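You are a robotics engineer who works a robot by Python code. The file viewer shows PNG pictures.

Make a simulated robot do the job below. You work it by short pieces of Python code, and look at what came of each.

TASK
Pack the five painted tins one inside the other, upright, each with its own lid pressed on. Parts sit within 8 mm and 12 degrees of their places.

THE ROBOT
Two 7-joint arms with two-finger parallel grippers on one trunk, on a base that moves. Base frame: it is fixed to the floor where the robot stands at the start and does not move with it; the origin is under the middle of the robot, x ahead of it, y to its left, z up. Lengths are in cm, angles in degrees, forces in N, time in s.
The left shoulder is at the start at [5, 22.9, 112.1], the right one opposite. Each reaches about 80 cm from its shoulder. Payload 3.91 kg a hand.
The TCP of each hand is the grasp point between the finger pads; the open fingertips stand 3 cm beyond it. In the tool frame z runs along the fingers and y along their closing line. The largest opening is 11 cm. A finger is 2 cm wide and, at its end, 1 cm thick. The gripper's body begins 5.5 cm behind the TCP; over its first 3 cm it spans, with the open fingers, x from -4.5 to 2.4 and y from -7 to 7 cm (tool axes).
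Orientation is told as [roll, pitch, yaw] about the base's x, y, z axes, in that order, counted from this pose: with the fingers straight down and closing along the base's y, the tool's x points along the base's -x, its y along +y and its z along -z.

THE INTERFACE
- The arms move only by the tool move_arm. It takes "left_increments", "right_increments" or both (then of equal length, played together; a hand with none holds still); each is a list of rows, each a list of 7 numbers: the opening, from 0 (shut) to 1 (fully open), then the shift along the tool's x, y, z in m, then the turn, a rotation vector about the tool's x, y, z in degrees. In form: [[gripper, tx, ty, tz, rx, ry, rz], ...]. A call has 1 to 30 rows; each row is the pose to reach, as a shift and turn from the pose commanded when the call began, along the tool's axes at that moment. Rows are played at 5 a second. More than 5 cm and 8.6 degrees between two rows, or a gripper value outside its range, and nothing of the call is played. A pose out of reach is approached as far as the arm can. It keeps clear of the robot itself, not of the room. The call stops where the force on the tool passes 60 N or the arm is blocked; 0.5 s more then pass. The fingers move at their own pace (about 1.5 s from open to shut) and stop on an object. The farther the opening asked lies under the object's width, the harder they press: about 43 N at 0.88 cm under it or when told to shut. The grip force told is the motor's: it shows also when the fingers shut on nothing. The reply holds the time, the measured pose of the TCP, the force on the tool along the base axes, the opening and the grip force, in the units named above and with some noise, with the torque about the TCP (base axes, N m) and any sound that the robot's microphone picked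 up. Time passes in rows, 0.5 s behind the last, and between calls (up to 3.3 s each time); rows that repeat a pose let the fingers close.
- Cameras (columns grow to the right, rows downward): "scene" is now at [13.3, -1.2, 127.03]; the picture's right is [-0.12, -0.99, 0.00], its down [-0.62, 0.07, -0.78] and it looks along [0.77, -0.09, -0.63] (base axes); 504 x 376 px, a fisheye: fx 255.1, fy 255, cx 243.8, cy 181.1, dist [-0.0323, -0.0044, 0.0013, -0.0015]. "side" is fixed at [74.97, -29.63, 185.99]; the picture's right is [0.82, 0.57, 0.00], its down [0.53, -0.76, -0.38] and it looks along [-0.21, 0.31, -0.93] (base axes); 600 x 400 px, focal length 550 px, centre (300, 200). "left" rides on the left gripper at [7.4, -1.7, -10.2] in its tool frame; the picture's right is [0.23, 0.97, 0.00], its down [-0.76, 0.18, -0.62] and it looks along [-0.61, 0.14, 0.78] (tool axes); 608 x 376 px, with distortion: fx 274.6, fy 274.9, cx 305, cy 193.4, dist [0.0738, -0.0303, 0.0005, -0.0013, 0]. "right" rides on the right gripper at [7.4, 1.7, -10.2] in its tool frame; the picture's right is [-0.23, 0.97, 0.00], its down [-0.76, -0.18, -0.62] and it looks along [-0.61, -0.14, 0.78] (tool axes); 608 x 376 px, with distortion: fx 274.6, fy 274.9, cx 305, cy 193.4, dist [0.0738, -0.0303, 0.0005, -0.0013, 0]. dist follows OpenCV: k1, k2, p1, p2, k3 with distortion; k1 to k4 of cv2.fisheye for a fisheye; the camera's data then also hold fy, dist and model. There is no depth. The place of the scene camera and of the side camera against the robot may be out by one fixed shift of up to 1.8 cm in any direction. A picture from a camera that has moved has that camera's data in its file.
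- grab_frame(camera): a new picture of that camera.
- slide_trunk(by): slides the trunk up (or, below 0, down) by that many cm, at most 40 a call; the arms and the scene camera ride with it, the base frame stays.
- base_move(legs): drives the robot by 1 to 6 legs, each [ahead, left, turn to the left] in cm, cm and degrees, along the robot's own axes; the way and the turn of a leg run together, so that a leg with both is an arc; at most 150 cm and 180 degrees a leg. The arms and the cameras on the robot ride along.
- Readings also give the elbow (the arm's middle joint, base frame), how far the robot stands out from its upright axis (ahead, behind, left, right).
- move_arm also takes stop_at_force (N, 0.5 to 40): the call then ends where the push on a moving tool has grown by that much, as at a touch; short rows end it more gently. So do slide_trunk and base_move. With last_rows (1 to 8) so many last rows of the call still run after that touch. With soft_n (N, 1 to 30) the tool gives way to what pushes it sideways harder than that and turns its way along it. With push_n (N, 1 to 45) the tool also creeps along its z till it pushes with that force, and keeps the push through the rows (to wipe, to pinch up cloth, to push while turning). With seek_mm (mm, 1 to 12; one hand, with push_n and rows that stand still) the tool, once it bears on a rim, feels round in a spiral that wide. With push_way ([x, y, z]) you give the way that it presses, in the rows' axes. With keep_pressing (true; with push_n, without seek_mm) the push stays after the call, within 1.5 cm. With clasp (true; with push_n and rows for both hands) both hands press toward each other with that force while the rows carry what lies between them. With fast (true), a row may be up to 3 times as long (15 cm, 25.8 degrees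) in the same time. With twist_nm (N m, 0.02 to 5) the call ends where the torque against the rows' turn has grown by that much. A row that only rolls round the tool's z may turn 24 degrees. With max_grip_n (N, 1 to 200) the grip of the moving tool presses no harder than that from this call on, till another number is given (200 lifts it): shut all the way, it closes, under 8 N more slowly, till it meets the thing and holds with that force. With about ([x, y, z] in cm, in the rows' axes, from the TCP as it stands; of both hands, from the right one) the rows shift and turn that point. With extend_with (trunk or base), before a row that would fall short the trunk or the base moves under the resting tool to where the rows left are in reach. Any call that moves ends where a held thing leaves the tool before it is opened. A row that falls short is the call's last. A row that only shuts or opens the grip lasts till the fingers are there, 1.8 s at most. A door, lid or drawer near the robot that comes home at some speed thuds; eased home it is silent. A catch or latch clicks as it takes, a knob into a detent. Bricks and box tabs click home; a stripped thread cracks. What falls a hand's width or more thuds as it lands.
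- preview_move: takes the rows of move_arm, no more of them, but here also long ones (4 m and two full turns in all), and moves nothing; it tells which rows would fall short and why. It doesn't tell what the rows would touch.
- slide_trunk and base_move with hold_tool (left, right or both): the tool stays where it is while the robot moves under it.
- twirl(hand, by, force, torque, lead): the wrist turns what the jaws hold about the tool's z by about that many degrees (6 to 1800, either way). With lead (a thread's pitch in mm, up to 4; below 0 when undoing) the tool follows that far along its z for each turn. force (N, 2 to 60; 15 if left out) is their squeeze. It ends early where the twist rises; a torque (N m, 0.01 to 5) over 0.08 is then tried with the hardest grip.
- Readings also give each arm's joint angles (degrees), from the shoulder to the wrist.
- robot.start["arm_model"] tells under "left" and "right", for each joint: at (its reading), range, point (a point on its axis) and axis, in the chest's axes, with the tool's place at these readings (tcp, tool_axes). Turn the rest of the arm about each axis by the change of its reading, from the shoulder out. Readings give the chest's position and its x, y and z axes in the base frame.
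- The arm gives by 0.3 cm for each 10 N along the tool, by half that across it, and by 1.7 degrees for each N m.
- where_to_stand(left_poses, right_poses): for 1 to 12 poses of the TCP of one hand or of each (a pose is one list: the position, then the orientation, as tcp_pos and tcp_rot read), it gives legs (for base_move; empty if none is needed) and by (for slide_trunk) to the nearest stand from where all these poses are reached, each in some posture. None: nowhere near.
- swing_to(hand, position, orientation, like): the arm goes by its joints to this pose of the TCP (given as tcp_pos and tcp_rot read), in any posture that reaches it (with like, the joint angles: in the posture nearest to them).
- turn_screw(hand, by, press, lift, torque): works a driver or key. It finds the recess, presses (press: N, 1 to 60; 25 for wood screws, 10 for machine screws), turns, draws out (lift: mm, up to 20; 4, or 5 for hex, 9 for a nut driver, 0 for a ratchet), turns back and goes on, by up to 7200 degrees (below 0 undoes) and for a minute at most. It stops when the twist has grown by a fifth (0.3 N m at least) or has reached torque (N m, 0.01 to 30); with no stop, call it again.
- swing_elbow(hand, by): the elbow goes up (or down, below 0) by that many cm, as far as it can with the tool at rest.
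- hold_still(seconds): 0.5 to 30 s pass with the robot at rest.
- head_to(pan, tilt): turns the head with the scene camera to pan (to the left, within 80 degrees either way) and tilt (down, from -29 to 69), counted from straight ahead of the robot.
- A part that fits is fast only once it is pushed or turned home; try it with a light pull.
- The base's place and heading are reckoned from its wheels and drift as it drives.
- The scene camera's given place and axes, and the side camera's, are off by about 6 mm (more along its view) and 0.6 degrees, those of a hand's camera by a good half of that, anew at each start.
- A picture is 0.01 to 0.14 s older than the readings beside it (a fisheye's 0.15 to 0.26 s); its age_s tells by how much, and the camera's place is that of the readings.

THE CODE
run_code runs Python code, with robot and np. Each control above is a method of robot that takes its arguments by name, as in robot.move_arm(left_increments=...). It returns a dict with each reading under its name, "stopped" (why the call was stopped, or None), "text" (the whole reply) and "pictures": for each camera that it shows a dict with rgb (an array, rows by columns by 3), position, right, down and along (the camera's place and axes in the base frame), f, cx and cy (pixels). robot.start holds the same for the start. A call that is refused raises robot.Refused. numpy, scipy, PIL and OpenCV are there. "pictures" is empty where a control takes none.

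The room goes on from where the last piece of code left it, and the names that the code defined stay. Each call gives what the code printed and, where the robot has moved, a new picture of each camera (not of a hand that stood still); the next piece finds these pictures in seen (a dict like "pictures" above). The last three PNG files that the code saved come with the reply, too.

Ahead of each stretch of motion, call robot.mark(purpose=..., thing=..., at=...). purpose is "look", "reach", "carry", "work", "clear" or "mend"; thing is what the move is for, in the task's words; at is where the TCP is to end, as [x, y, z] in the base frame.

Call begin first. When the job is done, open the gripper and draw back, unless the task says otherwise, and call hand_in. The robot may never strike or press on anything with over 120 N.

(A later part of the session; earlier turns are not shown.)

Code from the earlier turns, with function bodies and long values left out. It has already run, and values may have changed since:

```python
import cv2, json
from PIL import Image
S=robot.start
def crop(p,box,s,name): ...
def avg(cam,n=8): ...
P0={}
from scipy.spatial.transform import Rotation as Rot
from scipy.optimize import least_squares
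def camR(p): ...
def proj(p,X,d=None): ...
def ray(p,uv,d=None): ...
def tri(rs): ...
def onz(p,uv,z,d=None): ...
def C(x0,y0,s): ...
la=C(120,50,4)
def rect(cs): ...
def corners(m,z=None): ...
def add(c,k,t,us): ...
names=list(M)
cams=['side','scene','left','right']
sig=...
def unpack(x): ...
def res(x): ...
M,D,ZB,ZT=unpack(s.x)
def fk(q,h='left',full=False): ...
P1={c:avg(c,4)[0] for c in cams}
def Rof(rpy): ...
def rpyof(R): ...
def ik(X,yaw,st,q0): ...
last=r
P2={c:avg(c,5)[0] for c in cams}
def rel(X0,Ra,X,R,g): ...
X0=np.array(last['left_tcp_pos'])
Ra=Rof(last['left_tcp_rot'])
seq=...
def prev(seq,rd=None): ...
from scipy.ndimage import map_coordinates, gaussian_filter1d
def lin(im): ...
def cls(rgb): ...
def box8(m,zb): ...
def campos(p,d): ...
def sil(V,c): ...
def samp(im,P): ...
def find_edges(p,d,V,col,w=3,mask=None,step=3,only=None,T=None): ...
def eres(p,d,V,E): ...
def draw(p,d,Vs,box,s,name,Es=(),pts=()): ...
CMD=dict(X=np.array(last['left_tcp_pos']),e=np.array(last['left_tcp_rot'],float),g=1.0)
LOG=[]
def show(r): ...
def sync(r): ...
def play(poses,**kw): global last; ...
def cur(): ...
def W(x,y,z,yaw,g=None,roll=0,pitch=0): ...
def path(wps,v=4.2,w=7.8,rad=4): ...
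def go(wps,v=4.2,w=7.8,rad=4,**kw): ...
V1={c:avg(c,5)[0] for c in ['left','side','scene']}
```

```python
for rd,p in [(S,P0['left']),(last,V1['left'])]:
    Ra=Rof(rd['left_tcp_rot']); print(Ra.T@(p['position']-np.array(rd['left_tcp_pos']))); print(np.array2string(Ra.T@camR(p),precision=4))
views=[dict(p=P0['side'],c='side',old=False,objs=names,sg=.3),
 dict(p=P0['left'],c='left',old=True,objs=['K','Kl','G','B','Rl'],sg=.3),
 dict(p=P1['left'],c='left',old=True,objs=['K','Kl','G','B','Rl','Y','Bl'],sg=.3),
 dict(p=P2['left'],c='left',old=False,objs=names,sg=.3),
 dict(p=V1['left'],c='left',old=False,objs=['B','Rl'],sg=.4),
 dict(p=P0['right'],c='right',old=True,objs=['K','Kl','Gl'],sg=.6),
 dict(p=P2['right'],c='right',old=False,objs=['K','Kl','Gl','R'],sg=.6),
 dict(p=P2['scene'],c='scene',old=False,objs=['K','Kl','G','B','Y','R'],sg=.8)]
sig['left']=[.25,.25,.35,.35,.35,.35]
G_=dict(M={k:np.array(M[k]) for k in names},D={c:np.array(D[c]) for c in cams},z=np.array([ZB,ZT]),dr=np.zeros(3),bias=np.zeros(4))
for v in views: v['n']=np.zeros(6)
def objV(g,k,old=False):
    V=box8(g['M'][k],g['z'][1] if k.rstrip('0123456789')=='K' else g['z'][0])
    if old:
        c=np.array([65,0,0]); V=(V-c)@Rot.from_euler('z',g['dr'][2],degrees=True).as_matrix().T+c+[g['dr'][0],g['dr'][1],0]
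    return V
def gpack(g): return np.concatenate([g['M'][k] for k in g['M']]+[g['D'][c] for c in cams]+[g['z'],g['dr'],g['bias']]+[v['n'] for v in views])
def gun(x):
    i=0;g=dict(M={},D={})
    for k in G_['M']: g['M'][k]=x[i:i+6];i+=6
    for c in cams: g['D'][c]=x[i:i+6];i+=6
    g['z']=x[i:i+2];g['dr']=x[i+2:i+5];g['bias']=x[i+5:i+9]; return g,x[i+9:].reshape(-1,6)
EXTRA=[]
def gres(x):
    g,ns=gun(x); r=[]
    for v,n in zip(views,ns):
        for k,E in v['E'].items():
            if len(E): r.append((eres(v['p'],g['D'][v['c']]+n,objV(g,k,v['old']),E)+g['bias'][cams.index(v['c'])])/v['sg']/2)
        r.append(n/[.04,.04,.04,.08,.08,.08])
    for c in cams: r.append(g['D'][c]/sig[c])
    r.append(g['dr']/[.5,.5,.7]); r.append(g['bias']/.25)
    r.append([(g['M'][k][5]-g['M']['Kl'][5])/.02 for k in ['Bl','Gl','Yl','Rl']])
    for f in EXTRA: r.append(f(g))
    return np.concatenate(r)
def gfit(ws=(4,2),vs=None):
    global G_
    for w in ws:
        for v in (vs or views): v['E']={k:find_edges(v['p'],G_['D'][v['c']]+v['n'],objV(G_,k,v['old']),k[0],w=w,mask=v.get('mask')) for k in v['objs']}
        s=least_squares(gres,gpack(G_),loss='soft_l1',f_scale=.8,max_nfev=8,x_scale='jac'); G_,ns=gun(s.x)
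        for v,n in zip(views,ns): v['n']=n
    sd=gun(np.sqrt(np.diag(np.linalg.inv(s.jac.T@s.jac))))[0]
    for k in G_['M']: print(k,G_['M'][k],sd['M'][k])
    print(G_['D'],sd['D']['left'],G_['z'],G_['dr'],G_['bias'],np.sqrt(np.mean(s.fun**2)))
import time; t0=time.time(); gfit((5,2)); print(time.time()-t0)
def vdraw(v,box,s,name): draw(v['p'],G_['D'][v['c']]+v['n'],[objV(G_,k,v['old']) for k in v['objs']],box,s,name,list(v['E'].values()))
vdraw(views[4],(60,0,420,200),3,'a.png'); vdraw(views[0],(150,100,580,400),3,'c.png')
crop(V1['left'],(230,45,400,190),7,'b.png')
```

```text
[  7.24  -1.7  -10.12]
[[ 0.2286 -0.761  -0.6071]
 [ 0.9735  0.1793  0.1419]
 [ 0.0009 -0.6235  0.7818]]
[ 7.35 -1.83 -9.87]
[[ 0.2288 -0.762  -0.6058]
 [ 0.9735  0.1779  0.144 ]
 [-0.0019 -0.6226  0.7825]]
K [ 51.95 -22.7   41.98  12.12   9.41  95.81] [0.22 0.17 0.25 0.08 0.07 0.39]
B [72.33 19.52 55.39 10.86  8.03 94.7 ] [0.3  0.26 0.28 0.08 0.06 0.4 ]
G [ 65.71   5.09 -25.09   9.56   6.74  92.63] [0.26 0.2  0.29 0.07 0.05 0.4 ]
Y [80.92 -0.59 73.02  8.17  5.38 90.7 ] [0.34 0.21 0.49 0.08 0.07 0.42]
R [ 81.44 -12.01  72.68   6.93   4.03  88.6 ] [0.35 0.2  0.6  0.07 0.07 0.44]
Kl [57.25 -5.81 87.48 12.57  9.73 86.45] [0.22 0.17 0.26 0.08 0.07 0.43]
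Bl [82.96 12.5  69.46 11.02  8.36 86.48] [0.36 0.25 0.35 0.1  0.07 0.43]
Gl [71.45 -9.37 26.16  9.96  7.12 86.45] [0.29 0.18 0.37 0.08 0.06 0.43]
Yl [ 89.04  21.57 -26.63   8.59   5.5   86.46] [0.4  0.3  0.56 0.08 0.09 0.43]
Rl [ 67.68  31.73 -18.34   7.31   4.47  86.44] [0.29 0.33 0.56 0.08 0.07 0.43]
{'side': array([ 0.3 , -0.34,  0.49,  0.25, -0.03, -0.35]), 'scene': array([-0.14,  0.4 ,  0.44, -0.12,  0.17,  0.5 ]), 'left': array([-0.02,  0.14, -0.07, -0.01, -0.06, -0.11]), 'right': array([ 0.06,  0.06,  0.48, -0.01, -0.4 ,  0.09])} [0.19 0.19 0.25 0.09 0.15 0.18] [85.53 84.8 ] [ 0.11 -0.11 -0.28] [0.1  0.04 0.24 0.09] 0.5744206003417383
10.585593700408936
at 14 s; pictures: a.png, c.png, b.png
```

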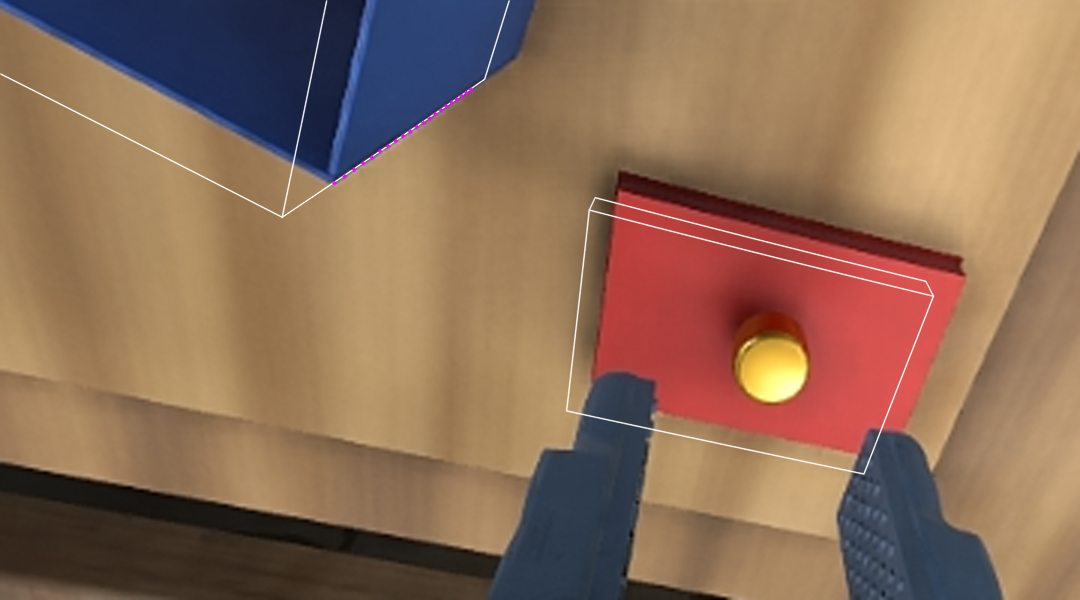

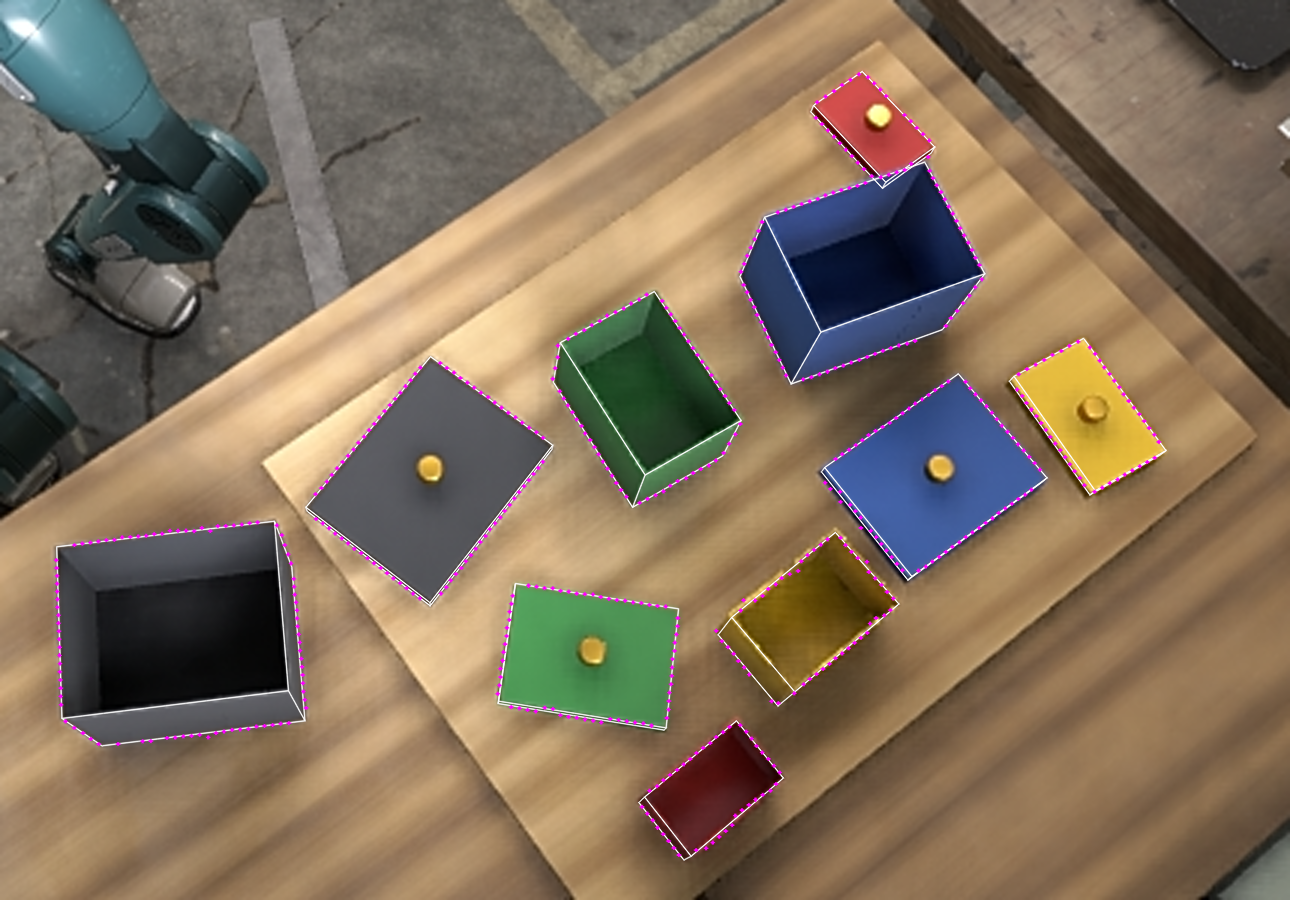

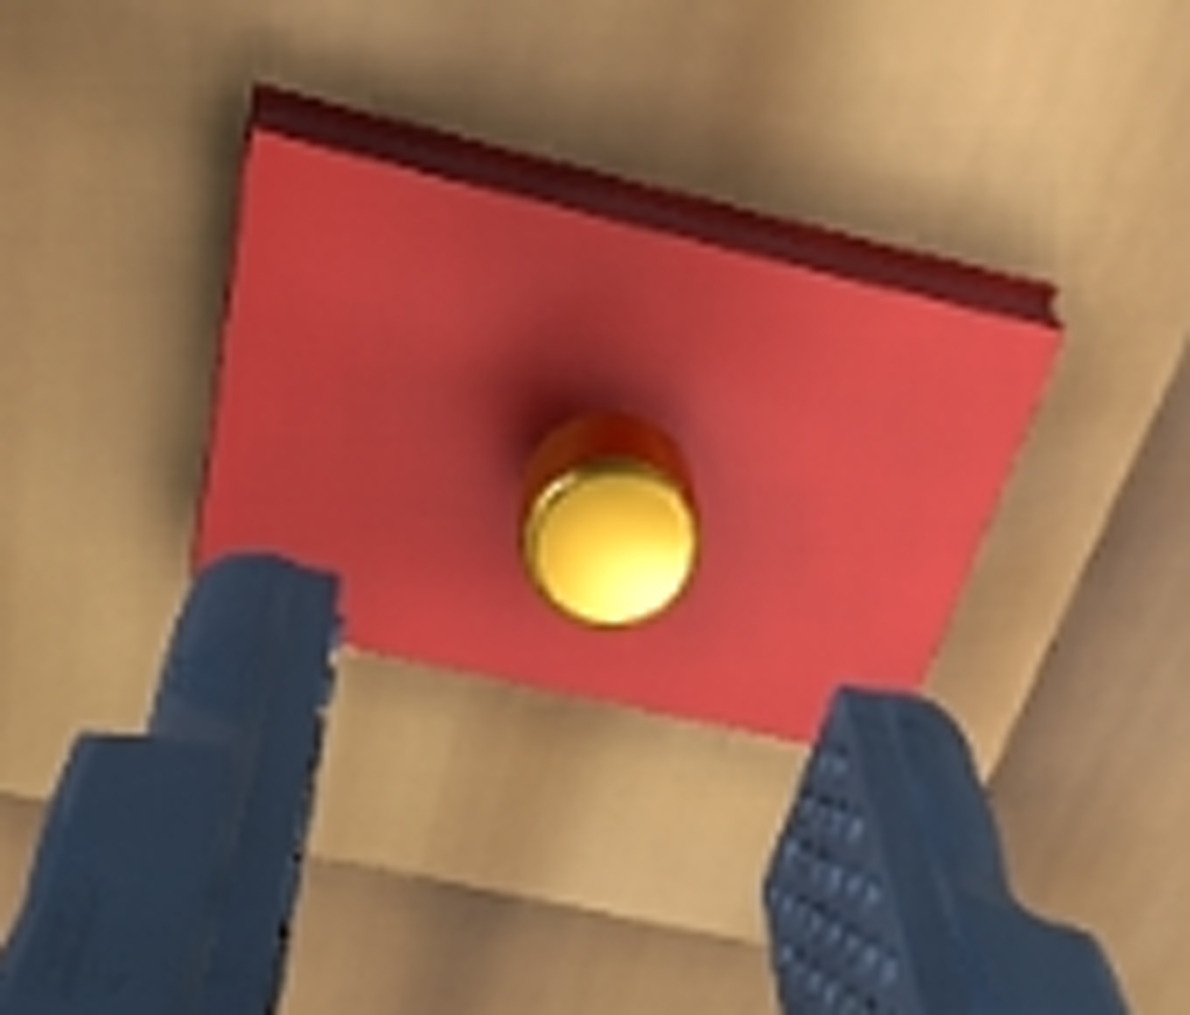

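```python
gfit((20,),[views[4]]); gfit((3,))
vdraw(views[4],(60,0,420,200),3,'a.png')
Ra=Rof(S['left_tcp_rot']); Rm=Ra.T@camR(P0['left'])
PT=dict(P0['left']); PT.update(position=np.array([7.4,-1.7,-10.2]),right=Rm[:,0],down=Rm[:,1],along=Rm[:,2])
f7=C(230,45,7)
for X,u in [([1,-1.84,3],f7(340,574)),([1,1.84,3],f7(840,686)),([-1,1.84,3],f7(765,880)),([1,-5.5,3],la(339,238)),([-1,-5.5,3],la(340,378)),([1,5.5,3],la(1173,426)),([-1,5.5,3],la(1113,535))]:
    print(X,proj(PT,X)[0],proj(PT,X,G_['D']['left'])[0],np.array(u),onz(PT,u,3,G_['D']['left']))
for i in range(3):
    print(robot.grab_frame(camera='left')['pictures']['left']['position'])
print(seen['left']['position'],last['pictures'].get('left',{}).get('position'))
for tcp,e,p in [([40.24, 10.86, 129.63],[0,0,.1],P1['left']),([52.74, -12.41, 129.64],[0,0,-38.1],P2['left'])]: print(Rof(e).T@(p['position']-tcp))
print([v['n'] for v in views])
```

```text
K [ 51.96 -22.74  42.13  12.11   9.4   95.83] [0.27 0.21 0.27 0.06 0.06 0.37]
B [72.25 19.49 55.59 10.87  8.04 94.63] [0.37 0.2  0.3  0.07 0.05 0.38]
G [ 65.65   5.05 -24.94   9.56   6.74  92.58] [0.32 0.18 0.31 0.06 0.05 0.38]
Y [80.85 -0.6  73.13  8.16  5.38 90.66] [0.38 0.22 0.5  0.07 0.06 0.4 ]
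R [ 81.39 -12.02  72.81   6.93   4.04  88.58] [0.37 0.24 0.61 0.06 0.07 0.41]
Kl [57.22 -5.87 87.61 12.55  9.72 86.45] [0.28 0.18 0.28 0.07 0.06 0.4 ]
Bl [82.87 12.48 69.53 10.99  8.36 86.44] [0.4  0.22 0.36 0.09 0.06 0.4 ]
Gl [71.41 -9.4  26.25  9.95  7.12 86.45] [0.33 0.21 0.39 0.07 0.06 0.4 ]
Yl [ 88.93  21.53 -26.54   8.58   5.46  86.45] [0.44 0.25 0.56 0.07 0.08 0.4 ]
Rl [ 67.5   31.64 -17.62   7.28   4.38  86.48] [0.37 0.23 0.49 0.08 0.07 0.4 ]
{'side': array([ 0.29, -0.33,  0.62,  0.24, -0.04, -0.4 ]), 'scene': array([-0.12,  0.42,  0.46, -0.15,  0.18,  0.41]), 'left': array([-0.08,  0.18, -0.02,  0.  , -0.06, -0.19]), 'right': array([ 0.06,  0.06,  0.52, -0.02, -0.41,  0.06])} [0.18 0.24 0.29 0.1  0.17 0.2 ] [85.52 84.86] [ 0.15 -0.11 -0.39] [0.08 0.06 0.26 0.09] 0.9670410126953158
K [ 51.96 -22.74  42.14  12.11   9.4   95.83] [0.26 0.2  0.27 0.06 0.06 0.36]
B [72.24 19.49 55.55 10.89  8.04 94.64] [0.35 0.16 0.29 0.06 0.05 0.36]
G [ 65.65   5.05 -24.95   9.56   6.74  92.6 ] [0.3  0.16 0.31 0.05 0.04 0.37]
Y [80.85 -0.6  73.06  8.15  5.38 90.68] [0.35 0.2  0.5  0.07 0.06 0.38]
R [ 81.38 -12.    72.52   6.91   3.99  88.61] [0.35 0.23 0.59 0.06 0.06 0.39]
Kl [57.22 -5.87 87.6  12.55  9.72 86.45] [0.27 0.16 0.28 0.06 0.05 0.38]
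Bl [82.87 12.48 69.56 11.    8.35 86.45] [0.37 0.2  0.36 0.09 0.06 0.38]
Gl [71.41 -9.39 26.27  9.95  7.12 86.45] [0.32 0.2  0.38 0.06 0.05 0.38]
Yl [ 88.93  21.53 -26.44   8.57   5.48  86.45] [0.41 0.22 0.57 0.07 0.08 0.38]
Rl [ 67.56  31.63 -18.27   7.32   4.43  86.45] [0.36 0.18 0.46 0.06 0.06 0.38]
{'side': array([ 0.29, -0.33,  0.61,  0.24, -0.04, -0.41]), 'scene': array([-0.12,  0.43,  0.47, -0.15,  0.18,  0.41]), 'left': array([-0.08,  0.17, -0.03,  0.  , -0.06, -0.18]), 'right': array([ 0.06,  0.07,  0.53, -0.02, -0.4 ,  0.05])} [0.18 0.24 0.28 0.1  0.16 0.2 ] [85.51 84.84] [ 0.15 -0.11 -0.35] [0.08 0.04 0.25 0.09] 0.6508594035226286
[1, -1.84, 3] [274.09 127.49] [276.13 124.12] [278.14 126.57] [ 0.89 -1.72  3.  ]
[1, 1.84, 3] [342.35 142.32] [344.19 139.24] [349.57 142.57] [0.88 2.18 3.  ]
[-1, 1.84, 3] [331.53 172.62] [333.18 169.73] [338.86 170.29] [-0.96  2.17  3.  ]
[1, -5.5, 3] [199.77 110.85] [202.12 107.15] [204.38 109.12] [ 0.93 -5.39  3.  ]
[-1, -5.5, 3] [200.16 146.31] [202.27 142.83] [204.62 144.12] [-1.05 -5.38  3.  ]
[1, 5.5, 3] [406.12 155.73] [407.84 152.91] [412.88 156.12] [0.88 5.86 3.  ]
[-1, 5.5, 3] [390.67 184.22] [392.2  181.58] [397.88 183.38] [-1.05  5.88  3.  ]
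[ 67.15  24.07 103.9 ]
[ 67.15  24.07 103.9 ]
[ 67.15  24.07 103.9 ]
[ 67.15  24.07 103.9 ] None
[  7.29  -1.65 -10.11]
[  7.28  -1.67 -10.21]
[array([-0.01,  0.01,  0.01, -0.  , -0.02, -0.04]), array([ 0.02, -0.03, -0.  ,  0.1 , -0.02,  0.06]), array([ 0.01, -0.01, -0.  ,  0.03,  0.02, -0.09]), array([ 0.02, -0.04,  0.01, -0.02,  0.04, -0.05]), array([-0.33,  0.2 ,  0.04, -0.37, -0.51,  0.  ]), array([-0.02,  0.  , -0.  ,  0.01, -0.04, -0.04]), array([ 0.02,  0.  ,  0.01, -0.02,  0.01,  0.01]), array([ 0.  ,  0.  ,  0.  , -0.01,  0.01,  0.01])]
at 14 s; pictures: a.png
```

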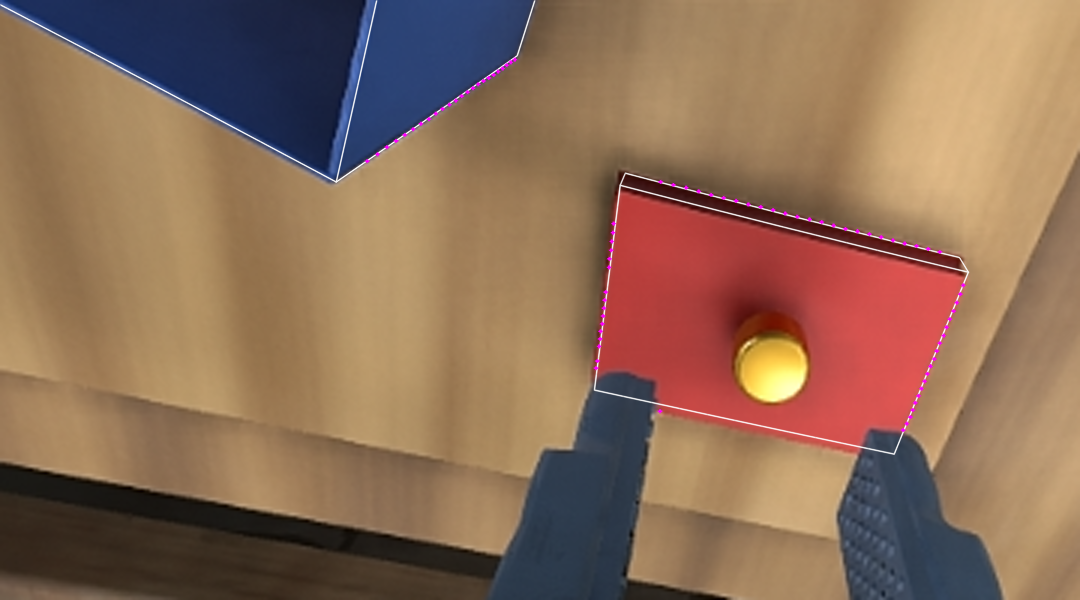

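```python
FT=[([1,-1.84,3],f7(340,574)),([1,1.84,3],f7(840,686)),([-1,1.84,3],f7(765,880)),([1,-5.5,3],la(339,238)),([-1,-5.5,3],la(340,378)),([1,5.5,3],la(1173,426)),([-1,5.5,3],la(1113,535))]
PT['position']=np.array([7.35,-1.7,-10.15])
def fr(x):
    r=[(proj(PT,[X[0]*x[6],X[1]+np.sign(X[1])*x[7],3],x[:6])[0]-u)/.4 for X,u in FT]
    return np.r_[np.concatenate(r),x[:3]/.3,(x[3:6]-[0,-.05,-.1])/.25,(x[6]-1)/.1]
s=least_squares(fr,np.r_[np.zeros(6),1,0]); DT=s.x[:6]; print(s.x,s.fun, campos(PT,DT))
for z in [7.2,7.5,7.8,8.1]:
    q=[onz(PT,f7(*u),z,DT) for u in [(253,127),(1063,327),(192,570),(920,690),(345,648),(810,742)]]
    print(z,[a[:2] for a in q],'L',np.linalg.norm(q[0]-q[1]),'W',(q[0][0]+q[1][0]-q[4][0]-q[5][0])/2,'cx',(q[0][0]+q[1][0]+q[4][0]+q[5][0])/4)
for z in [5.6,5.9,6.2,6.5]: print(z,onz(PT,f7(612,545),z,DT),np.linalg.norm(onz(PT,f7(523,528),z,DT)-onz(PT,f7(698,562),z,DT)))
for z in [7.2,7.5,7.8,8.1]: print(z,onz(PT,f7(625,413),z,DT))
crop(V1['side'],(410,80,500,170),10,'a.png')
```

```text
[-0.27  0.07 -0.09  0.01 -0.1  -0.23  0.95  0.1 ] [ 0.22 -0.13  0.17 -0.63 -0.36  2.23  0.26  1.34 -0.53 -1.48  0.45 -0.55 -0.37 -0.81 -0.88  0.22 -0.31  0.02 -0.2  -0.51 -0.47] [  7.29  -1.96 -10.26]
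7.2 [array([ 2.67, -3.3 ]), array([2.72, 3.92]), array([-1.36, -3.33]), array([-0.93,  3.97]), array([-1.82, -1.76]), array([-1.75,  3.09])] L 7.218432244651498 W 4.481757917839664 cx 0.452910056545081
7.5 [array([ 2.59, -3.32]), array([2.64, 4.02]), array([-1.51, -3.36]), array([-1.07,  4.07]), array([-1.98, -1.75]), array([-1.91,  3.17])] L 7.34242676544113 W 4.558743252948879 cx 0.3353935700016868
7.8 [array([ 2.51, -3.35]), array([2.56, 4.12]), array([-1.66, -3.38]), array([-1.22,  4.18]), array([-2.14, -1.75]), array([-2.06,  3.26])] L 7.466421286230761 W 4.635728588058096 cx 0.21787708345829282
8.1 [array([ 2.43, -3.37]), array([2.48, 4.22]), array([-1.81, -3.4 ]), array([-1.36,  4.28]), array([-2.29, -1.75]), array([-2.22,  3.35])] L 7.590415807020395 W 4.712713923167314 cx 0.10036059691489707
5.6 [0.53 0.32 5.6 ] 1.564886791792761
5.9 [0.4  0.36 5.9 ] 1.5944786167319362
6.2 [0.27 0.41 6.2 ] 1.624070441671112
6.5 [0.14 0.45 6.5 ] 1.653662266610288
7.2 [1.1  0.34 7.2 ]
7.5 [0.99 0.38 7.5 ]
7.8 [0.89 0.42 7.8 ]
8.1 [0.78 0.46 8.1 ]
at 14 s; pictures: a.png
```

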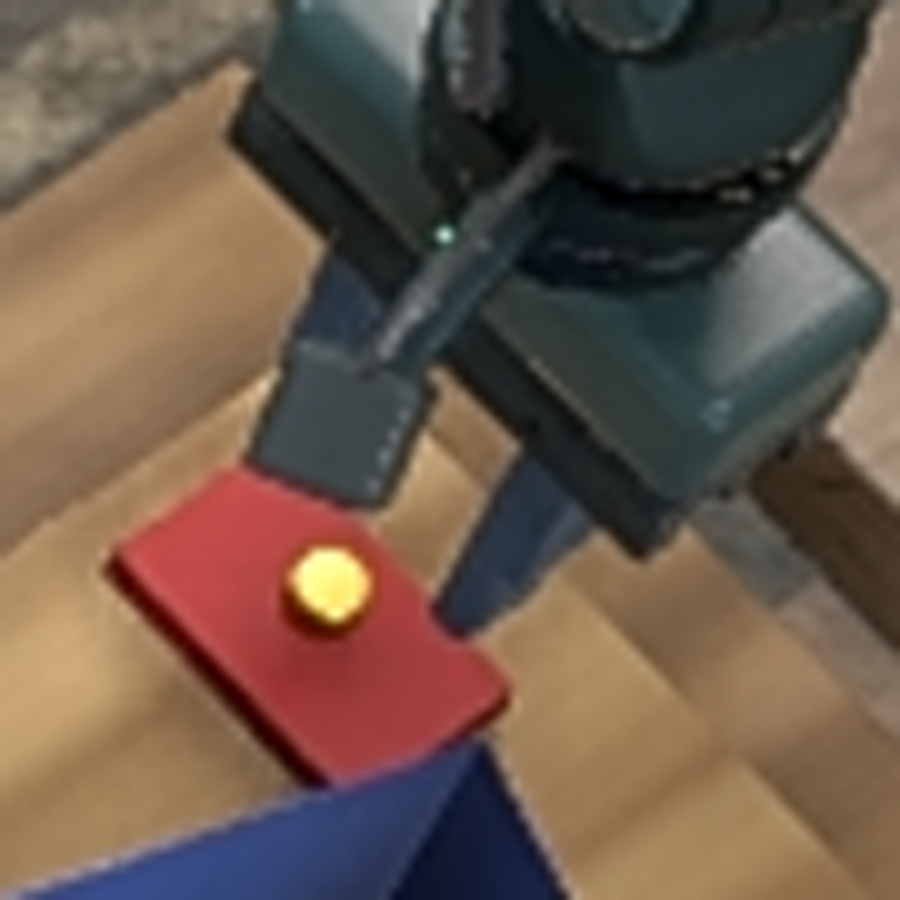

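```python
def tp(p): q=dict(PT); q['rgb']=p['rgb']; return q
def hull(X,m):
    U=proj(PT,X,DT); cv2.fillConvexPoly(m,cv2.convexHull(np.round(U).astype(np.int32)),1)
def fmask(gap,extra=(),dil=3):
    m=np.zeros((376,608),np.uint8)
    for sg in(-1,1):
        hull([[x,sg*(gap/2+y),z] for x in(-1.05,1.05) for y in(0,1.15) for z in(3.05,0)],m)
        hull([[x,sg*(gap/2+y),z] for x in(-1.1,1.1) for y,z in((0,1.),(1.6,1.),(0,-5.5),(2.,-5.5))],m)
    cv2.fillPoly(m,[np.array([[0,190],[608,280],[608,376],[0,376]])],1)
    for V in extra: hull(V,m)
    return cv2.dilate(m,np.ones((2*dil+1,2*dil+1),np.uint8))
def edges2(p,d,V,es,w,mask=None,mode='max',n=30,thr=5,t0=.06):
    out=[]; H,W_=p['rgb'].shape[:2]
    for e in es:
        cen=proj(p,V[:4].mean(0) if max(e)<4 else V.mean(0),d)[0]
        a,b=V[e[0]],V[e[1]]; nn=int(np.clip(np.linalg.norm(np.diff(proj(p,[a,b],d),axis=0))/2.5,2,n))
        ts=np.linspace(t0,1-t0,nn); X=a+ts[:,None]*(b-a); U=proj(p,X,d); Tn=proj(p,X+.01*(b-a),d)-U; Tn/=np.linalg.norm(Tn,axis=1)[:,None]
        N=np.stack([Tn[:,1],-Tn[:,0]],1); N*=np.sign(((U-cen)*N).sum(1))[:,None]
        ss=np.arange(-w-1,w+1.01,.25); pr=sum(samp(p['rgb'],U[:,None]+k*Tn[:,None]+ss[None,:,None]*N[:,None]) for k in(-1,0,1))/3
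        pr=pr@np.array([[.3,.59,.11],[-.085,-.165,.25],[.25,-.21,-.04]]).T
        g=np.linalg.norm(gaussian_filter1d(pr,2,axis=1,order=1),axis=2)*4
        for i in range(nn):
            u=U[i]
            if not(3<u[0]<W_-4 and 3<u[1]<H-4): continue
            if mask is not None and mask[int(u[1]),int(u[0])]: continue
            pk=[j for j in range(4,len(ss)-4) if g[i,j]>=g[i,j-1] and g[i,j]>g[i,j+1] and g[i,j]>thr]
            if mask is not None: pk=[j for j in pk if not mask[int(np.clip(u[1]+ss[j]*N[i,1],0,H-1)),int(np.clip(u[0]+ss[j]*N[i,0],0,W_-1))]]
            if not pk: continue
            gm=max(g[i,j] for j in pk); st=[j for j in pk if g[i,j]>.4*gm]
            j=st[0] if mode=='in' else st[-1] if mode=='out' else max(pk,key=lambda j:g[i,j])
            dj=.5*(g[i,j-1]-g[i,j+1])/(g[i,j-1]-2*g[i,j]+g[i,j+1]); out.append((e[0],e[1],ts[i],*(u+(ss[j]+.25*dj)*N[i]),*N[i]))
    return np.array(out).reshape(-1,7)
TOP=[(0,1),(1,2),(2,3),(0,3)]
# box in the tool frame: [x,y,z_top,rx,ry,rz,L(along y),W(along x),h]
def tbox(b):
    V=np.array([[i*b[7]/2,j*b[6]/2,k*b[8]] for k in(0,1) for i,j in[(1,1),(1,-1),(-1,-1),(-1,1)]])
    return V@Rot.from_rotvec(np.radians(b[3:6])).as_matrix().T+b[:3]
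def fitT(p,b0,free,mask,es=TOP,ws=(10,4,2),mode='in',thr=5,quiet=False):
    b=np.array(b0,float); q=tp(p)
    for w in ws:
        E=edges2(q,DT,tbox(b),es if es!='sil' else sil(tbox(b),campos(PT,DT))[0],w,mask,mode if w<=5 else 'max',thr=thr)
        def f(x):
            c=b.copy(); c[free]=x; return np.r_[eres(q,DT,tbox(c),E),.05*(x-np.array(b0)[free])]
        s=least_squares(f,b[free],loss='soft_l1' if w>5 else 'cauchy',f_scale=.6); b[free]=s.x
    if not quiet: print('fit',np.array2string(b,precision=3),'n',len(E),'med',np.median(np.abs(s.fun)).round(2))
    return b,E
b1,E=fitT(V1['left'],[.45,.32,7.2,0,0,0,7.2,4.45,.8],[0,1,5,6,7],fmask(3.68),ws=(3,2))
r1=last
def tw(d,dyaw=0,g=None):
    X=CMD['X']+Rof(CMD['e'])@np.array(d,float); return W(*X,CMD['e'][2]+dyaw,g,CMD['e'][0],CMD['e'][1])
go([tw([.45,.32,2.0],-b1[5]),tw([.45,.32,3.95],-b1[5])],v=1.2,rad=1,stop_at_force=4)
V2={'left':avg('left',5)[0]}
b2,E=fitT(V2['left'],[0,0,3.25,0,0,0,b1[6],b1[7],.8],[0,1,2,5],fmask(3.68),ws=(5,2))
draw(tp(V2['left']),DT,[tbox(b2)],(210,60,420,230),6,'a.png',[E])
```

```text
fit [ 0.439  0.344  7.2    0.     0.    -0.279  7.276  4.47   0.8  ] n 90 med 0.09
t 16.7 pos [67.19, 31.4, 89.95] rot [0.2, 0.0, 72.3] F [0.1, 0.2, 0.3] M [-0.01, -0.02, -0.03] gap 3.68 grip 0.0 elbow [44.2, 47.39, 119.65] q [104.1, 110.0, -125.5, 106.8, -101.4, 70.4, -69.3] chest [14.45, 3.88, 122.84]
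  >> left joints allow a turn about the tool's z of: [100.0, -260.0]
fit [ 0.052 -0.042  3.273  0.     0.     0.242  7.276  4.47   0.8  ] n 70 med 0.07
at 17 s; pictures: scene, left, side, a.png
```

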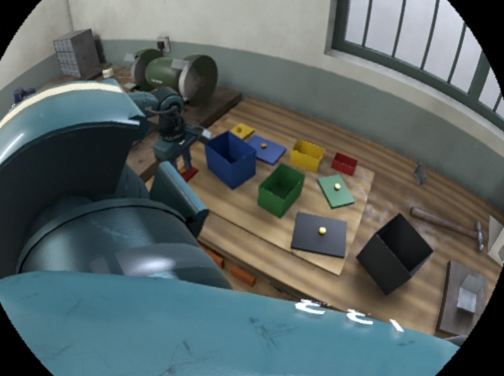

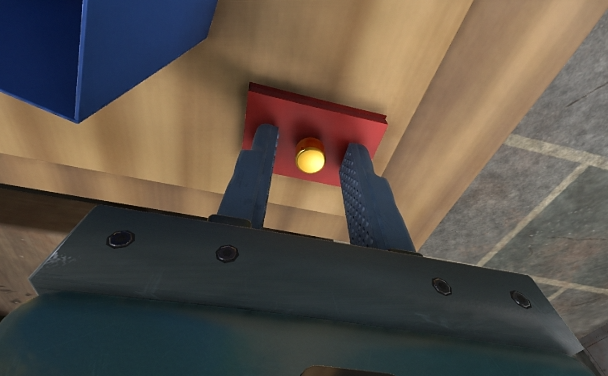

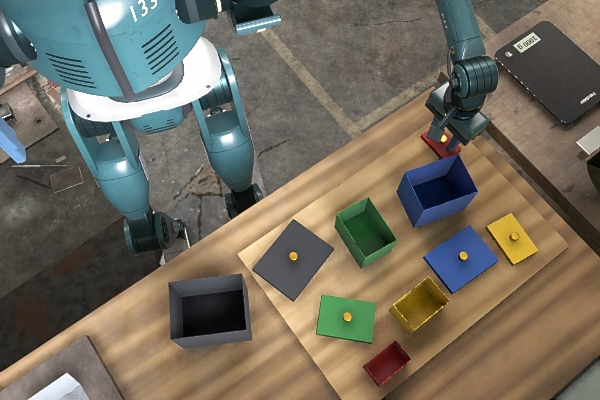

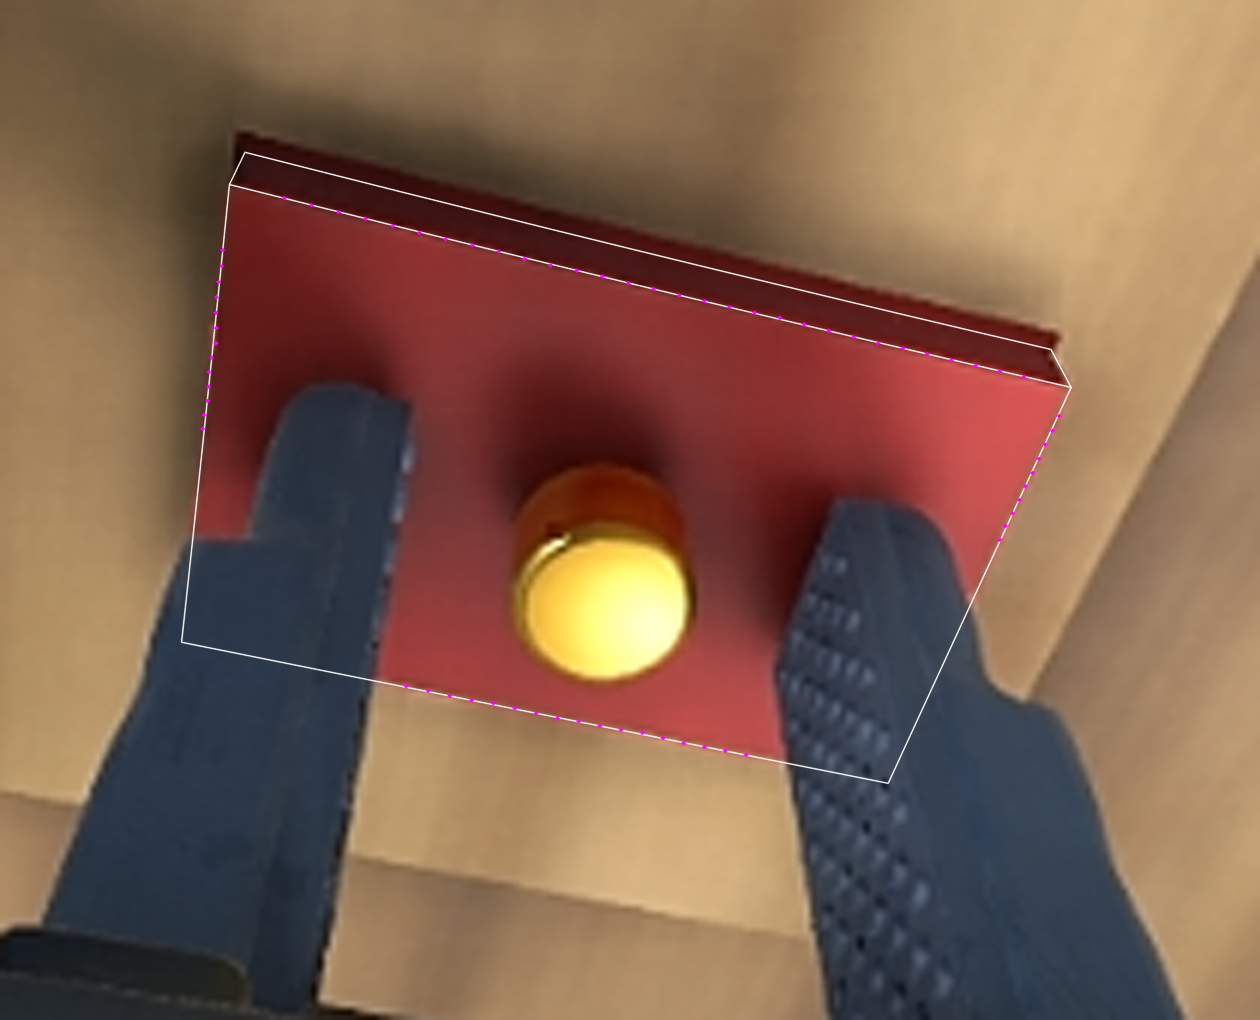

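```python
q=cur(); q[6]=0; play([q])
V3={'left':avg('left',3)[0]}
b3,E=fitT(V3['left'],b2,[0,1,2,3,4,5],fmask(last['left_finger_gap']),ws=(4,2))
if 1.1<last['left_finger_gap']<1.8:
    robot.mark(purpose="carry",thing="lid of the red tin",at=[81.2,-12,92.3])
    x,y,z=CMD['X']
    go([W(x,y,103,74),W(76.5,-3,102,155),W(78.2,-10.8,96.5,162.6)],rad=5)
    V4={c:avg(c,5)[0] for c in ['left','side']}
    b4,E=fitT(V4['left'],b3,[0,1,2,3,4,5],fmask(last['left_finger_gap']),ws=(4,2))
    crop(V4['left'],(190,0,450,210),5,'a.png')
```

```text
t 17.5 pos [67.19, 31.41, 89.97] rot [0.1, 0.0, 72.3] F [0.2, -0.4, 0.9] M [0.0, 0.01, 0.01] gap 1.43 grip 42.8 elbow [44.2, 47.39, 119.65] q [104.1, 110.0, -125.6, 106.8, -101.4, 70.4, -69.3] chest [14.45, 3.89, 122.85]
  >> left_mean force: [-0.35, -0.01, -0.04]
  >> left joints allow a turn about the tool's z of: [100.0, -260.0]
fit [ 0.061 -0.001  3.275  0.069  0.167  0.346  7.276  4.47   0.8  ] n 82 med 0.08
t 21.7 pos [78.14, -11.06, 96.46] rot [-0.2, 0.1, 162.7] F [-0.1, -1.1, 0.2] M [-0.02, 0.01, 0.01] gap 1.43 grip 42.6 elbow [63.0, 13.97, 122.88] q [90.8, 32.6, -108.2, 58.8, -80.1, 75.4, 45.7] chest [14.35, 3.88, 123.02]
  >> left joints allow a turn about the tool's z of: [210.0, -130.0]
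fit [ 0.029 -0.013  3.317 -0.556 -0.071  0.543  7.276  4.47   0.8  ] n 81 med 0.17
at 22 s; pictures: scene, left, side, a.png
```

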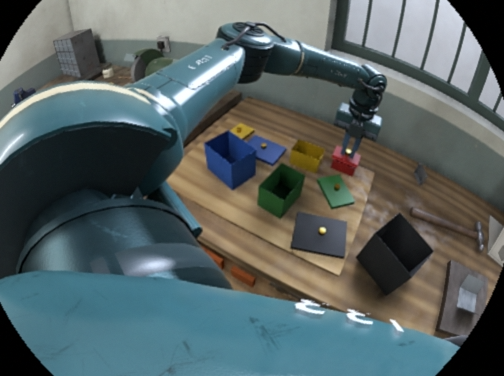

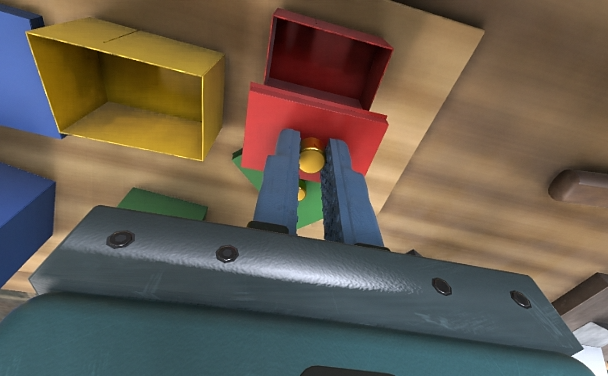

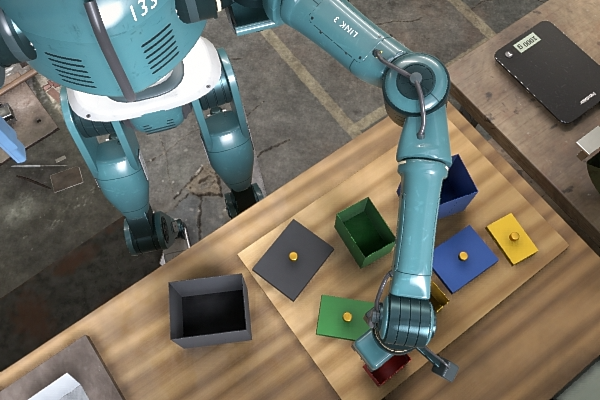

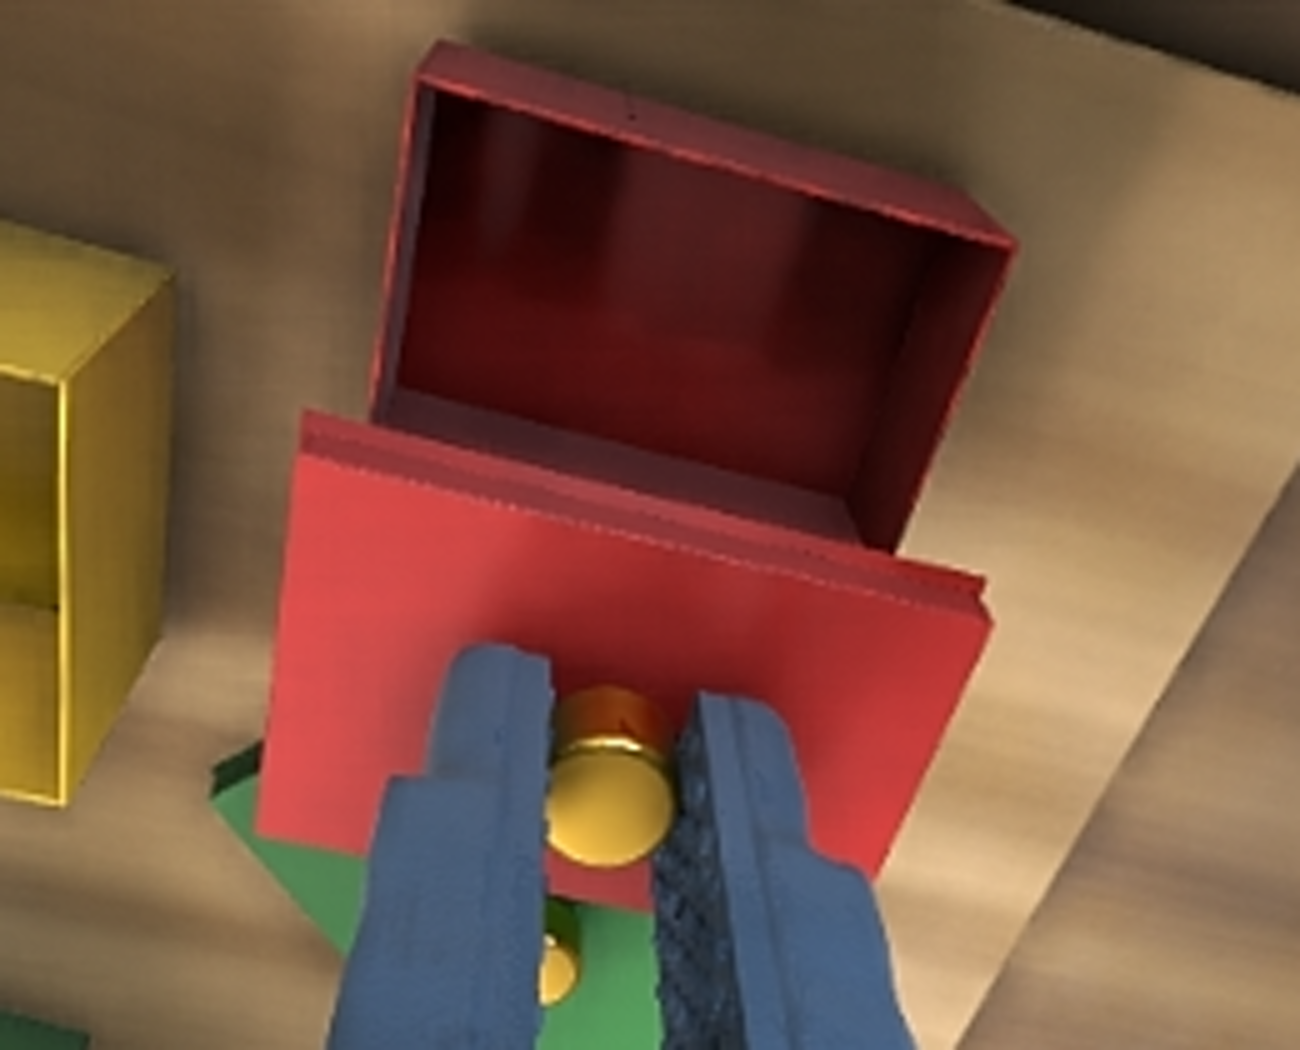

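```python
f5=C(190,0,5)
for z in [4.1,4.3,4.5]: print(z,onz(PT,f5(302,407),z,DT),onz(PT,f5(988,578),z,DT))
for z in [3.8,3.95,4.1]: print(z,onz(PT,f5(980,598),z,DT))
for z in [7.4,7.6,7.8]: print(z,onz(PT,f5(414,76),z,DT),onz(PT,f5(1019,243),z,DT),onz(PT,f5(437,38),z+3.1,DT),onz(PT,f5(958,186),z+3.1,DT),onz(PT,f5(400,387),z+3,DT),onz(PT,f5(843,497),z+3,DT))
def lidhull(b):
    c=np.array(b); c[8]=0; d=np.array(b); d[6:8]+=.4; d[8]=1.05
    return np.vstack([tbox(c)[:4],tbox(d)[4:]])
def toT(m,zb,off=(0,0,0)):
    Ra=Rof(CMD['e']); c=Ra.T@(np.array([m[0],m[1],m[5]])+off-CMD['X']); rz=-((m[2]-90-CMD['e'][2]+90)%180-90)
    return np.array([*c,0,0,rz,m[3],m[4],m[5]-zb])
mk=fmask(1.43,[lidhull(b3)])
t0=toT(G_['M']['R'],85.5,(0,0,.2)); t0[6:8]=6.9,4.1; print(t0)
tR,E=fitT(V4['left'],t0,[0,1,2,5],mk,es='sil',ws=(14,4,2),mode='max')
y0=toT(G_['M']['Y'],85.55,(0,0,.2)); y0[6:9]=8.22,5.42,5.1; y0[:3]+=tR[:3]-t0[:3]; print(y0)
tY,E2=fitT(V4['left'],y0,[0,1,2,5],mk,es='sil',ws=(8,4,2),mode='max')
tY2,E2=fitT(V4['left'],tY,[0,1,2,3,4,5,7,8],mk,es='sil',ws=(2,),mode='max')
draw(tp(V4['left']),DT,[tbox(tR),tbox(tY2),tbox(b3)],(10,0,410,190),3.5,'a.png',[E,E2])
```

```text
4.1 [ 2.48 -3.71  4.1 ] [2.43 3.69 4.1 ]
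4.3 [ 2.41 -3.73  4.3 ] [2.36 3.77 4.3 ]
4.5 [ 2.34 -3.76  4.5 ] [2.29 3.85 4.5 ]
3.8 [2.3  3.58 3.8 ]
3.95 [2.25 3.64 3.95]
4.1 [2.2 3.7 4.1]
7.4 [ 5.01 -3.28  7.4 ] [5.03 3.67 7.4 ] [ 5.06 -3.3  10.5 ] [ 5.07  3.6  10.5 ] [ 0.97 -3.15 10.4 ] [ 0.97  3.54 10.4 ]
7.6 [ 4.98 -3.3   7.6 ] [5.01 3.73 7.6 ] [ 5.04 -3.31 10.7 ] [ 5.05  3.65 10.7 ] [ 0.91 -3.16 10.6 ] [ 0.91  3.59 10.6 ]
7.8 [ 4.96 -3.31  7.8 ] [4.98 3.8  7.8 ] [ 5.01 -3.32 10.9 ] [ 5.03  3.7  10.9 ] [ 0.85 -3.17 10.8 ] [ 0.85  3.65 10.8 ]
[3.39 0.2  7.69 0.   0.   0.08 6.9  4.1  3.11]
fit [3.    0.197 7.414 0.    0.    0.023 6.9   4.1   3.109] n 84 med 0.11
[ -0.91 -10.53   5.34   0.     0.    -0.46   8.22   5.42   5.1 ]
fit [ -0.999 -10.429   5.395   0.      0.      0.45    8.22    5.42    5.1  ] n 149 med 0.21
fit [ -1.056 -10.501   5.448  -0.67    0.084   0.148   8.22    5.518   5.085] n 149 med 0.1
at 22 s; pictures: a.png
```

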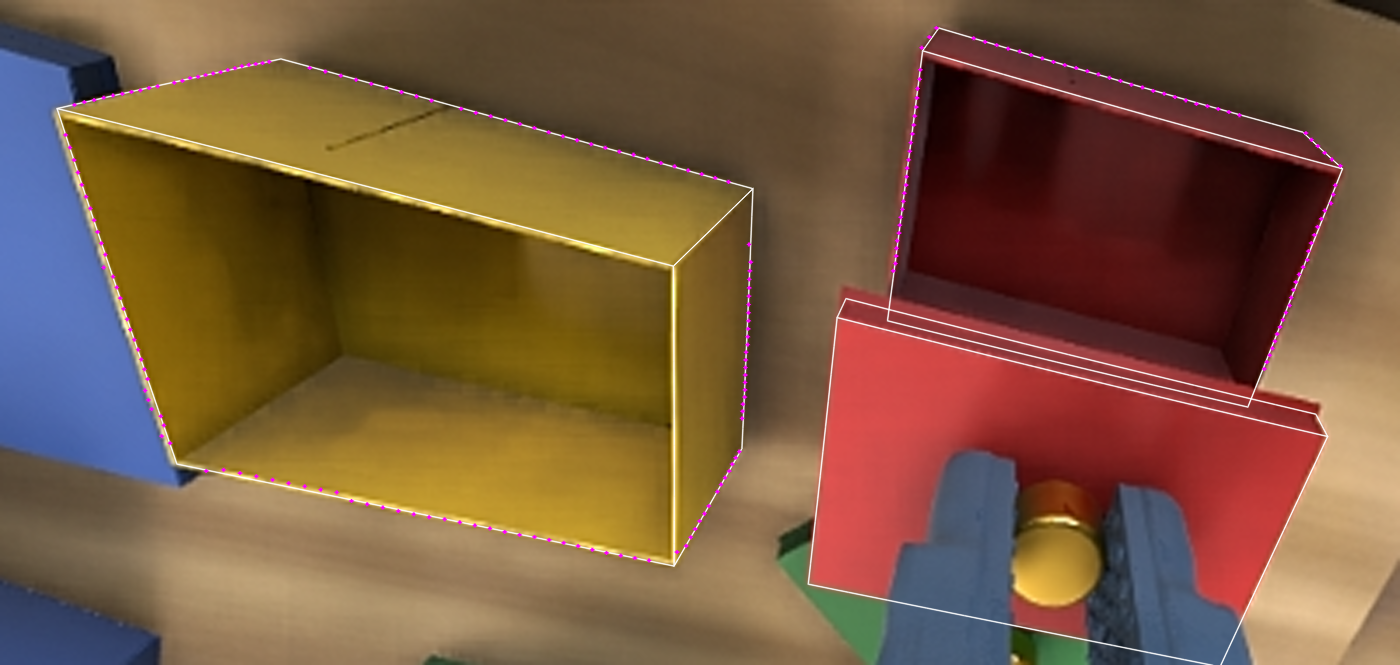

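```python
def toW(b,cmd=None):
    c=cmd or CMD; return np.r_[c['X']+Rof(c['e'])@b[:3],c['e'][2]-b[5]]
WR=toW(tR); WY=toW((tY+tY2)/2); print(WR,WY,CMD)
bl=(2*b3+b4)/3
go([tw([tR[0]-bl[0],tR[1]-bl[1],1.2],bl[5]-tR[5]),tw([tR[0]-bl[0],tR[1]-bl[1],2.3],bl[5]-tR[5])],v=1.8,rad=1)
V5={c:avg(c,5)[0] for c in ['left']}
b5,E0=fitT(V5['left'],b3,[0,1,2,5],fmask(1.43),ws=(3,2))
t=tR.copy(); t[:3]=[bl[0],bl[1],tR[2]-2.3]
t5,E=fitT(V5['left'],t,[0,1,5],fmask(1.43,[lidhull(b3)],1),es='sil',ws=(5,2),mode='max')
t6,E=fitT(V5['left'],t5,[0,1,2,5],fmask(1.43,[lidhull(b3)],1),es='sil',ws=(2,),mode='max')
draw(tp(V5['left']),DT,[tbox(t5),tbox(b5)],(225,55,405,200),7,'a.png',[E,E0])
```

```text
[ 81.   -11.89  89.09 162.58] [ 80.35  -0.51  91.08 162.3 ] {'X': array([ 78.2, -10.8,  96.5]), 'e': array([  0. ,   0. , 162.6]), 'g': 0.0}
t 23.2 pos [80.97, -11.93, 94.19] rot [0.2, 0.0, 163.2] F [-0.1, -0.3, -0.6] M [-0.01, -0.03, 0.0] gap 1.43 grip 43.4 elbow [62.27, 10.91, 120.65] q [86.3, 26.2, -106.7, 43.2, -78.5, 74.9, 37.2] chest [14.36, 3.88, 123.02]
  >> left joints allow a turn about the tool's z of: [210.0, -140.0]
fit [ 0.072 -0.005  3.28   0.069  0.167  0.32   7.276  4.47   0.8  ] n 82 med 0.14
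fit [0.047 0.115 5.114 0.    0.    0.411 6.9   4.1   3.109] n 16 med 0.1
fit [0.047 0.115 5.116 0.    0.    0.411 6.9   4.1   3.109] n 16 med 0.1
at 23 s; pictures: scene, left, side, a.png
```

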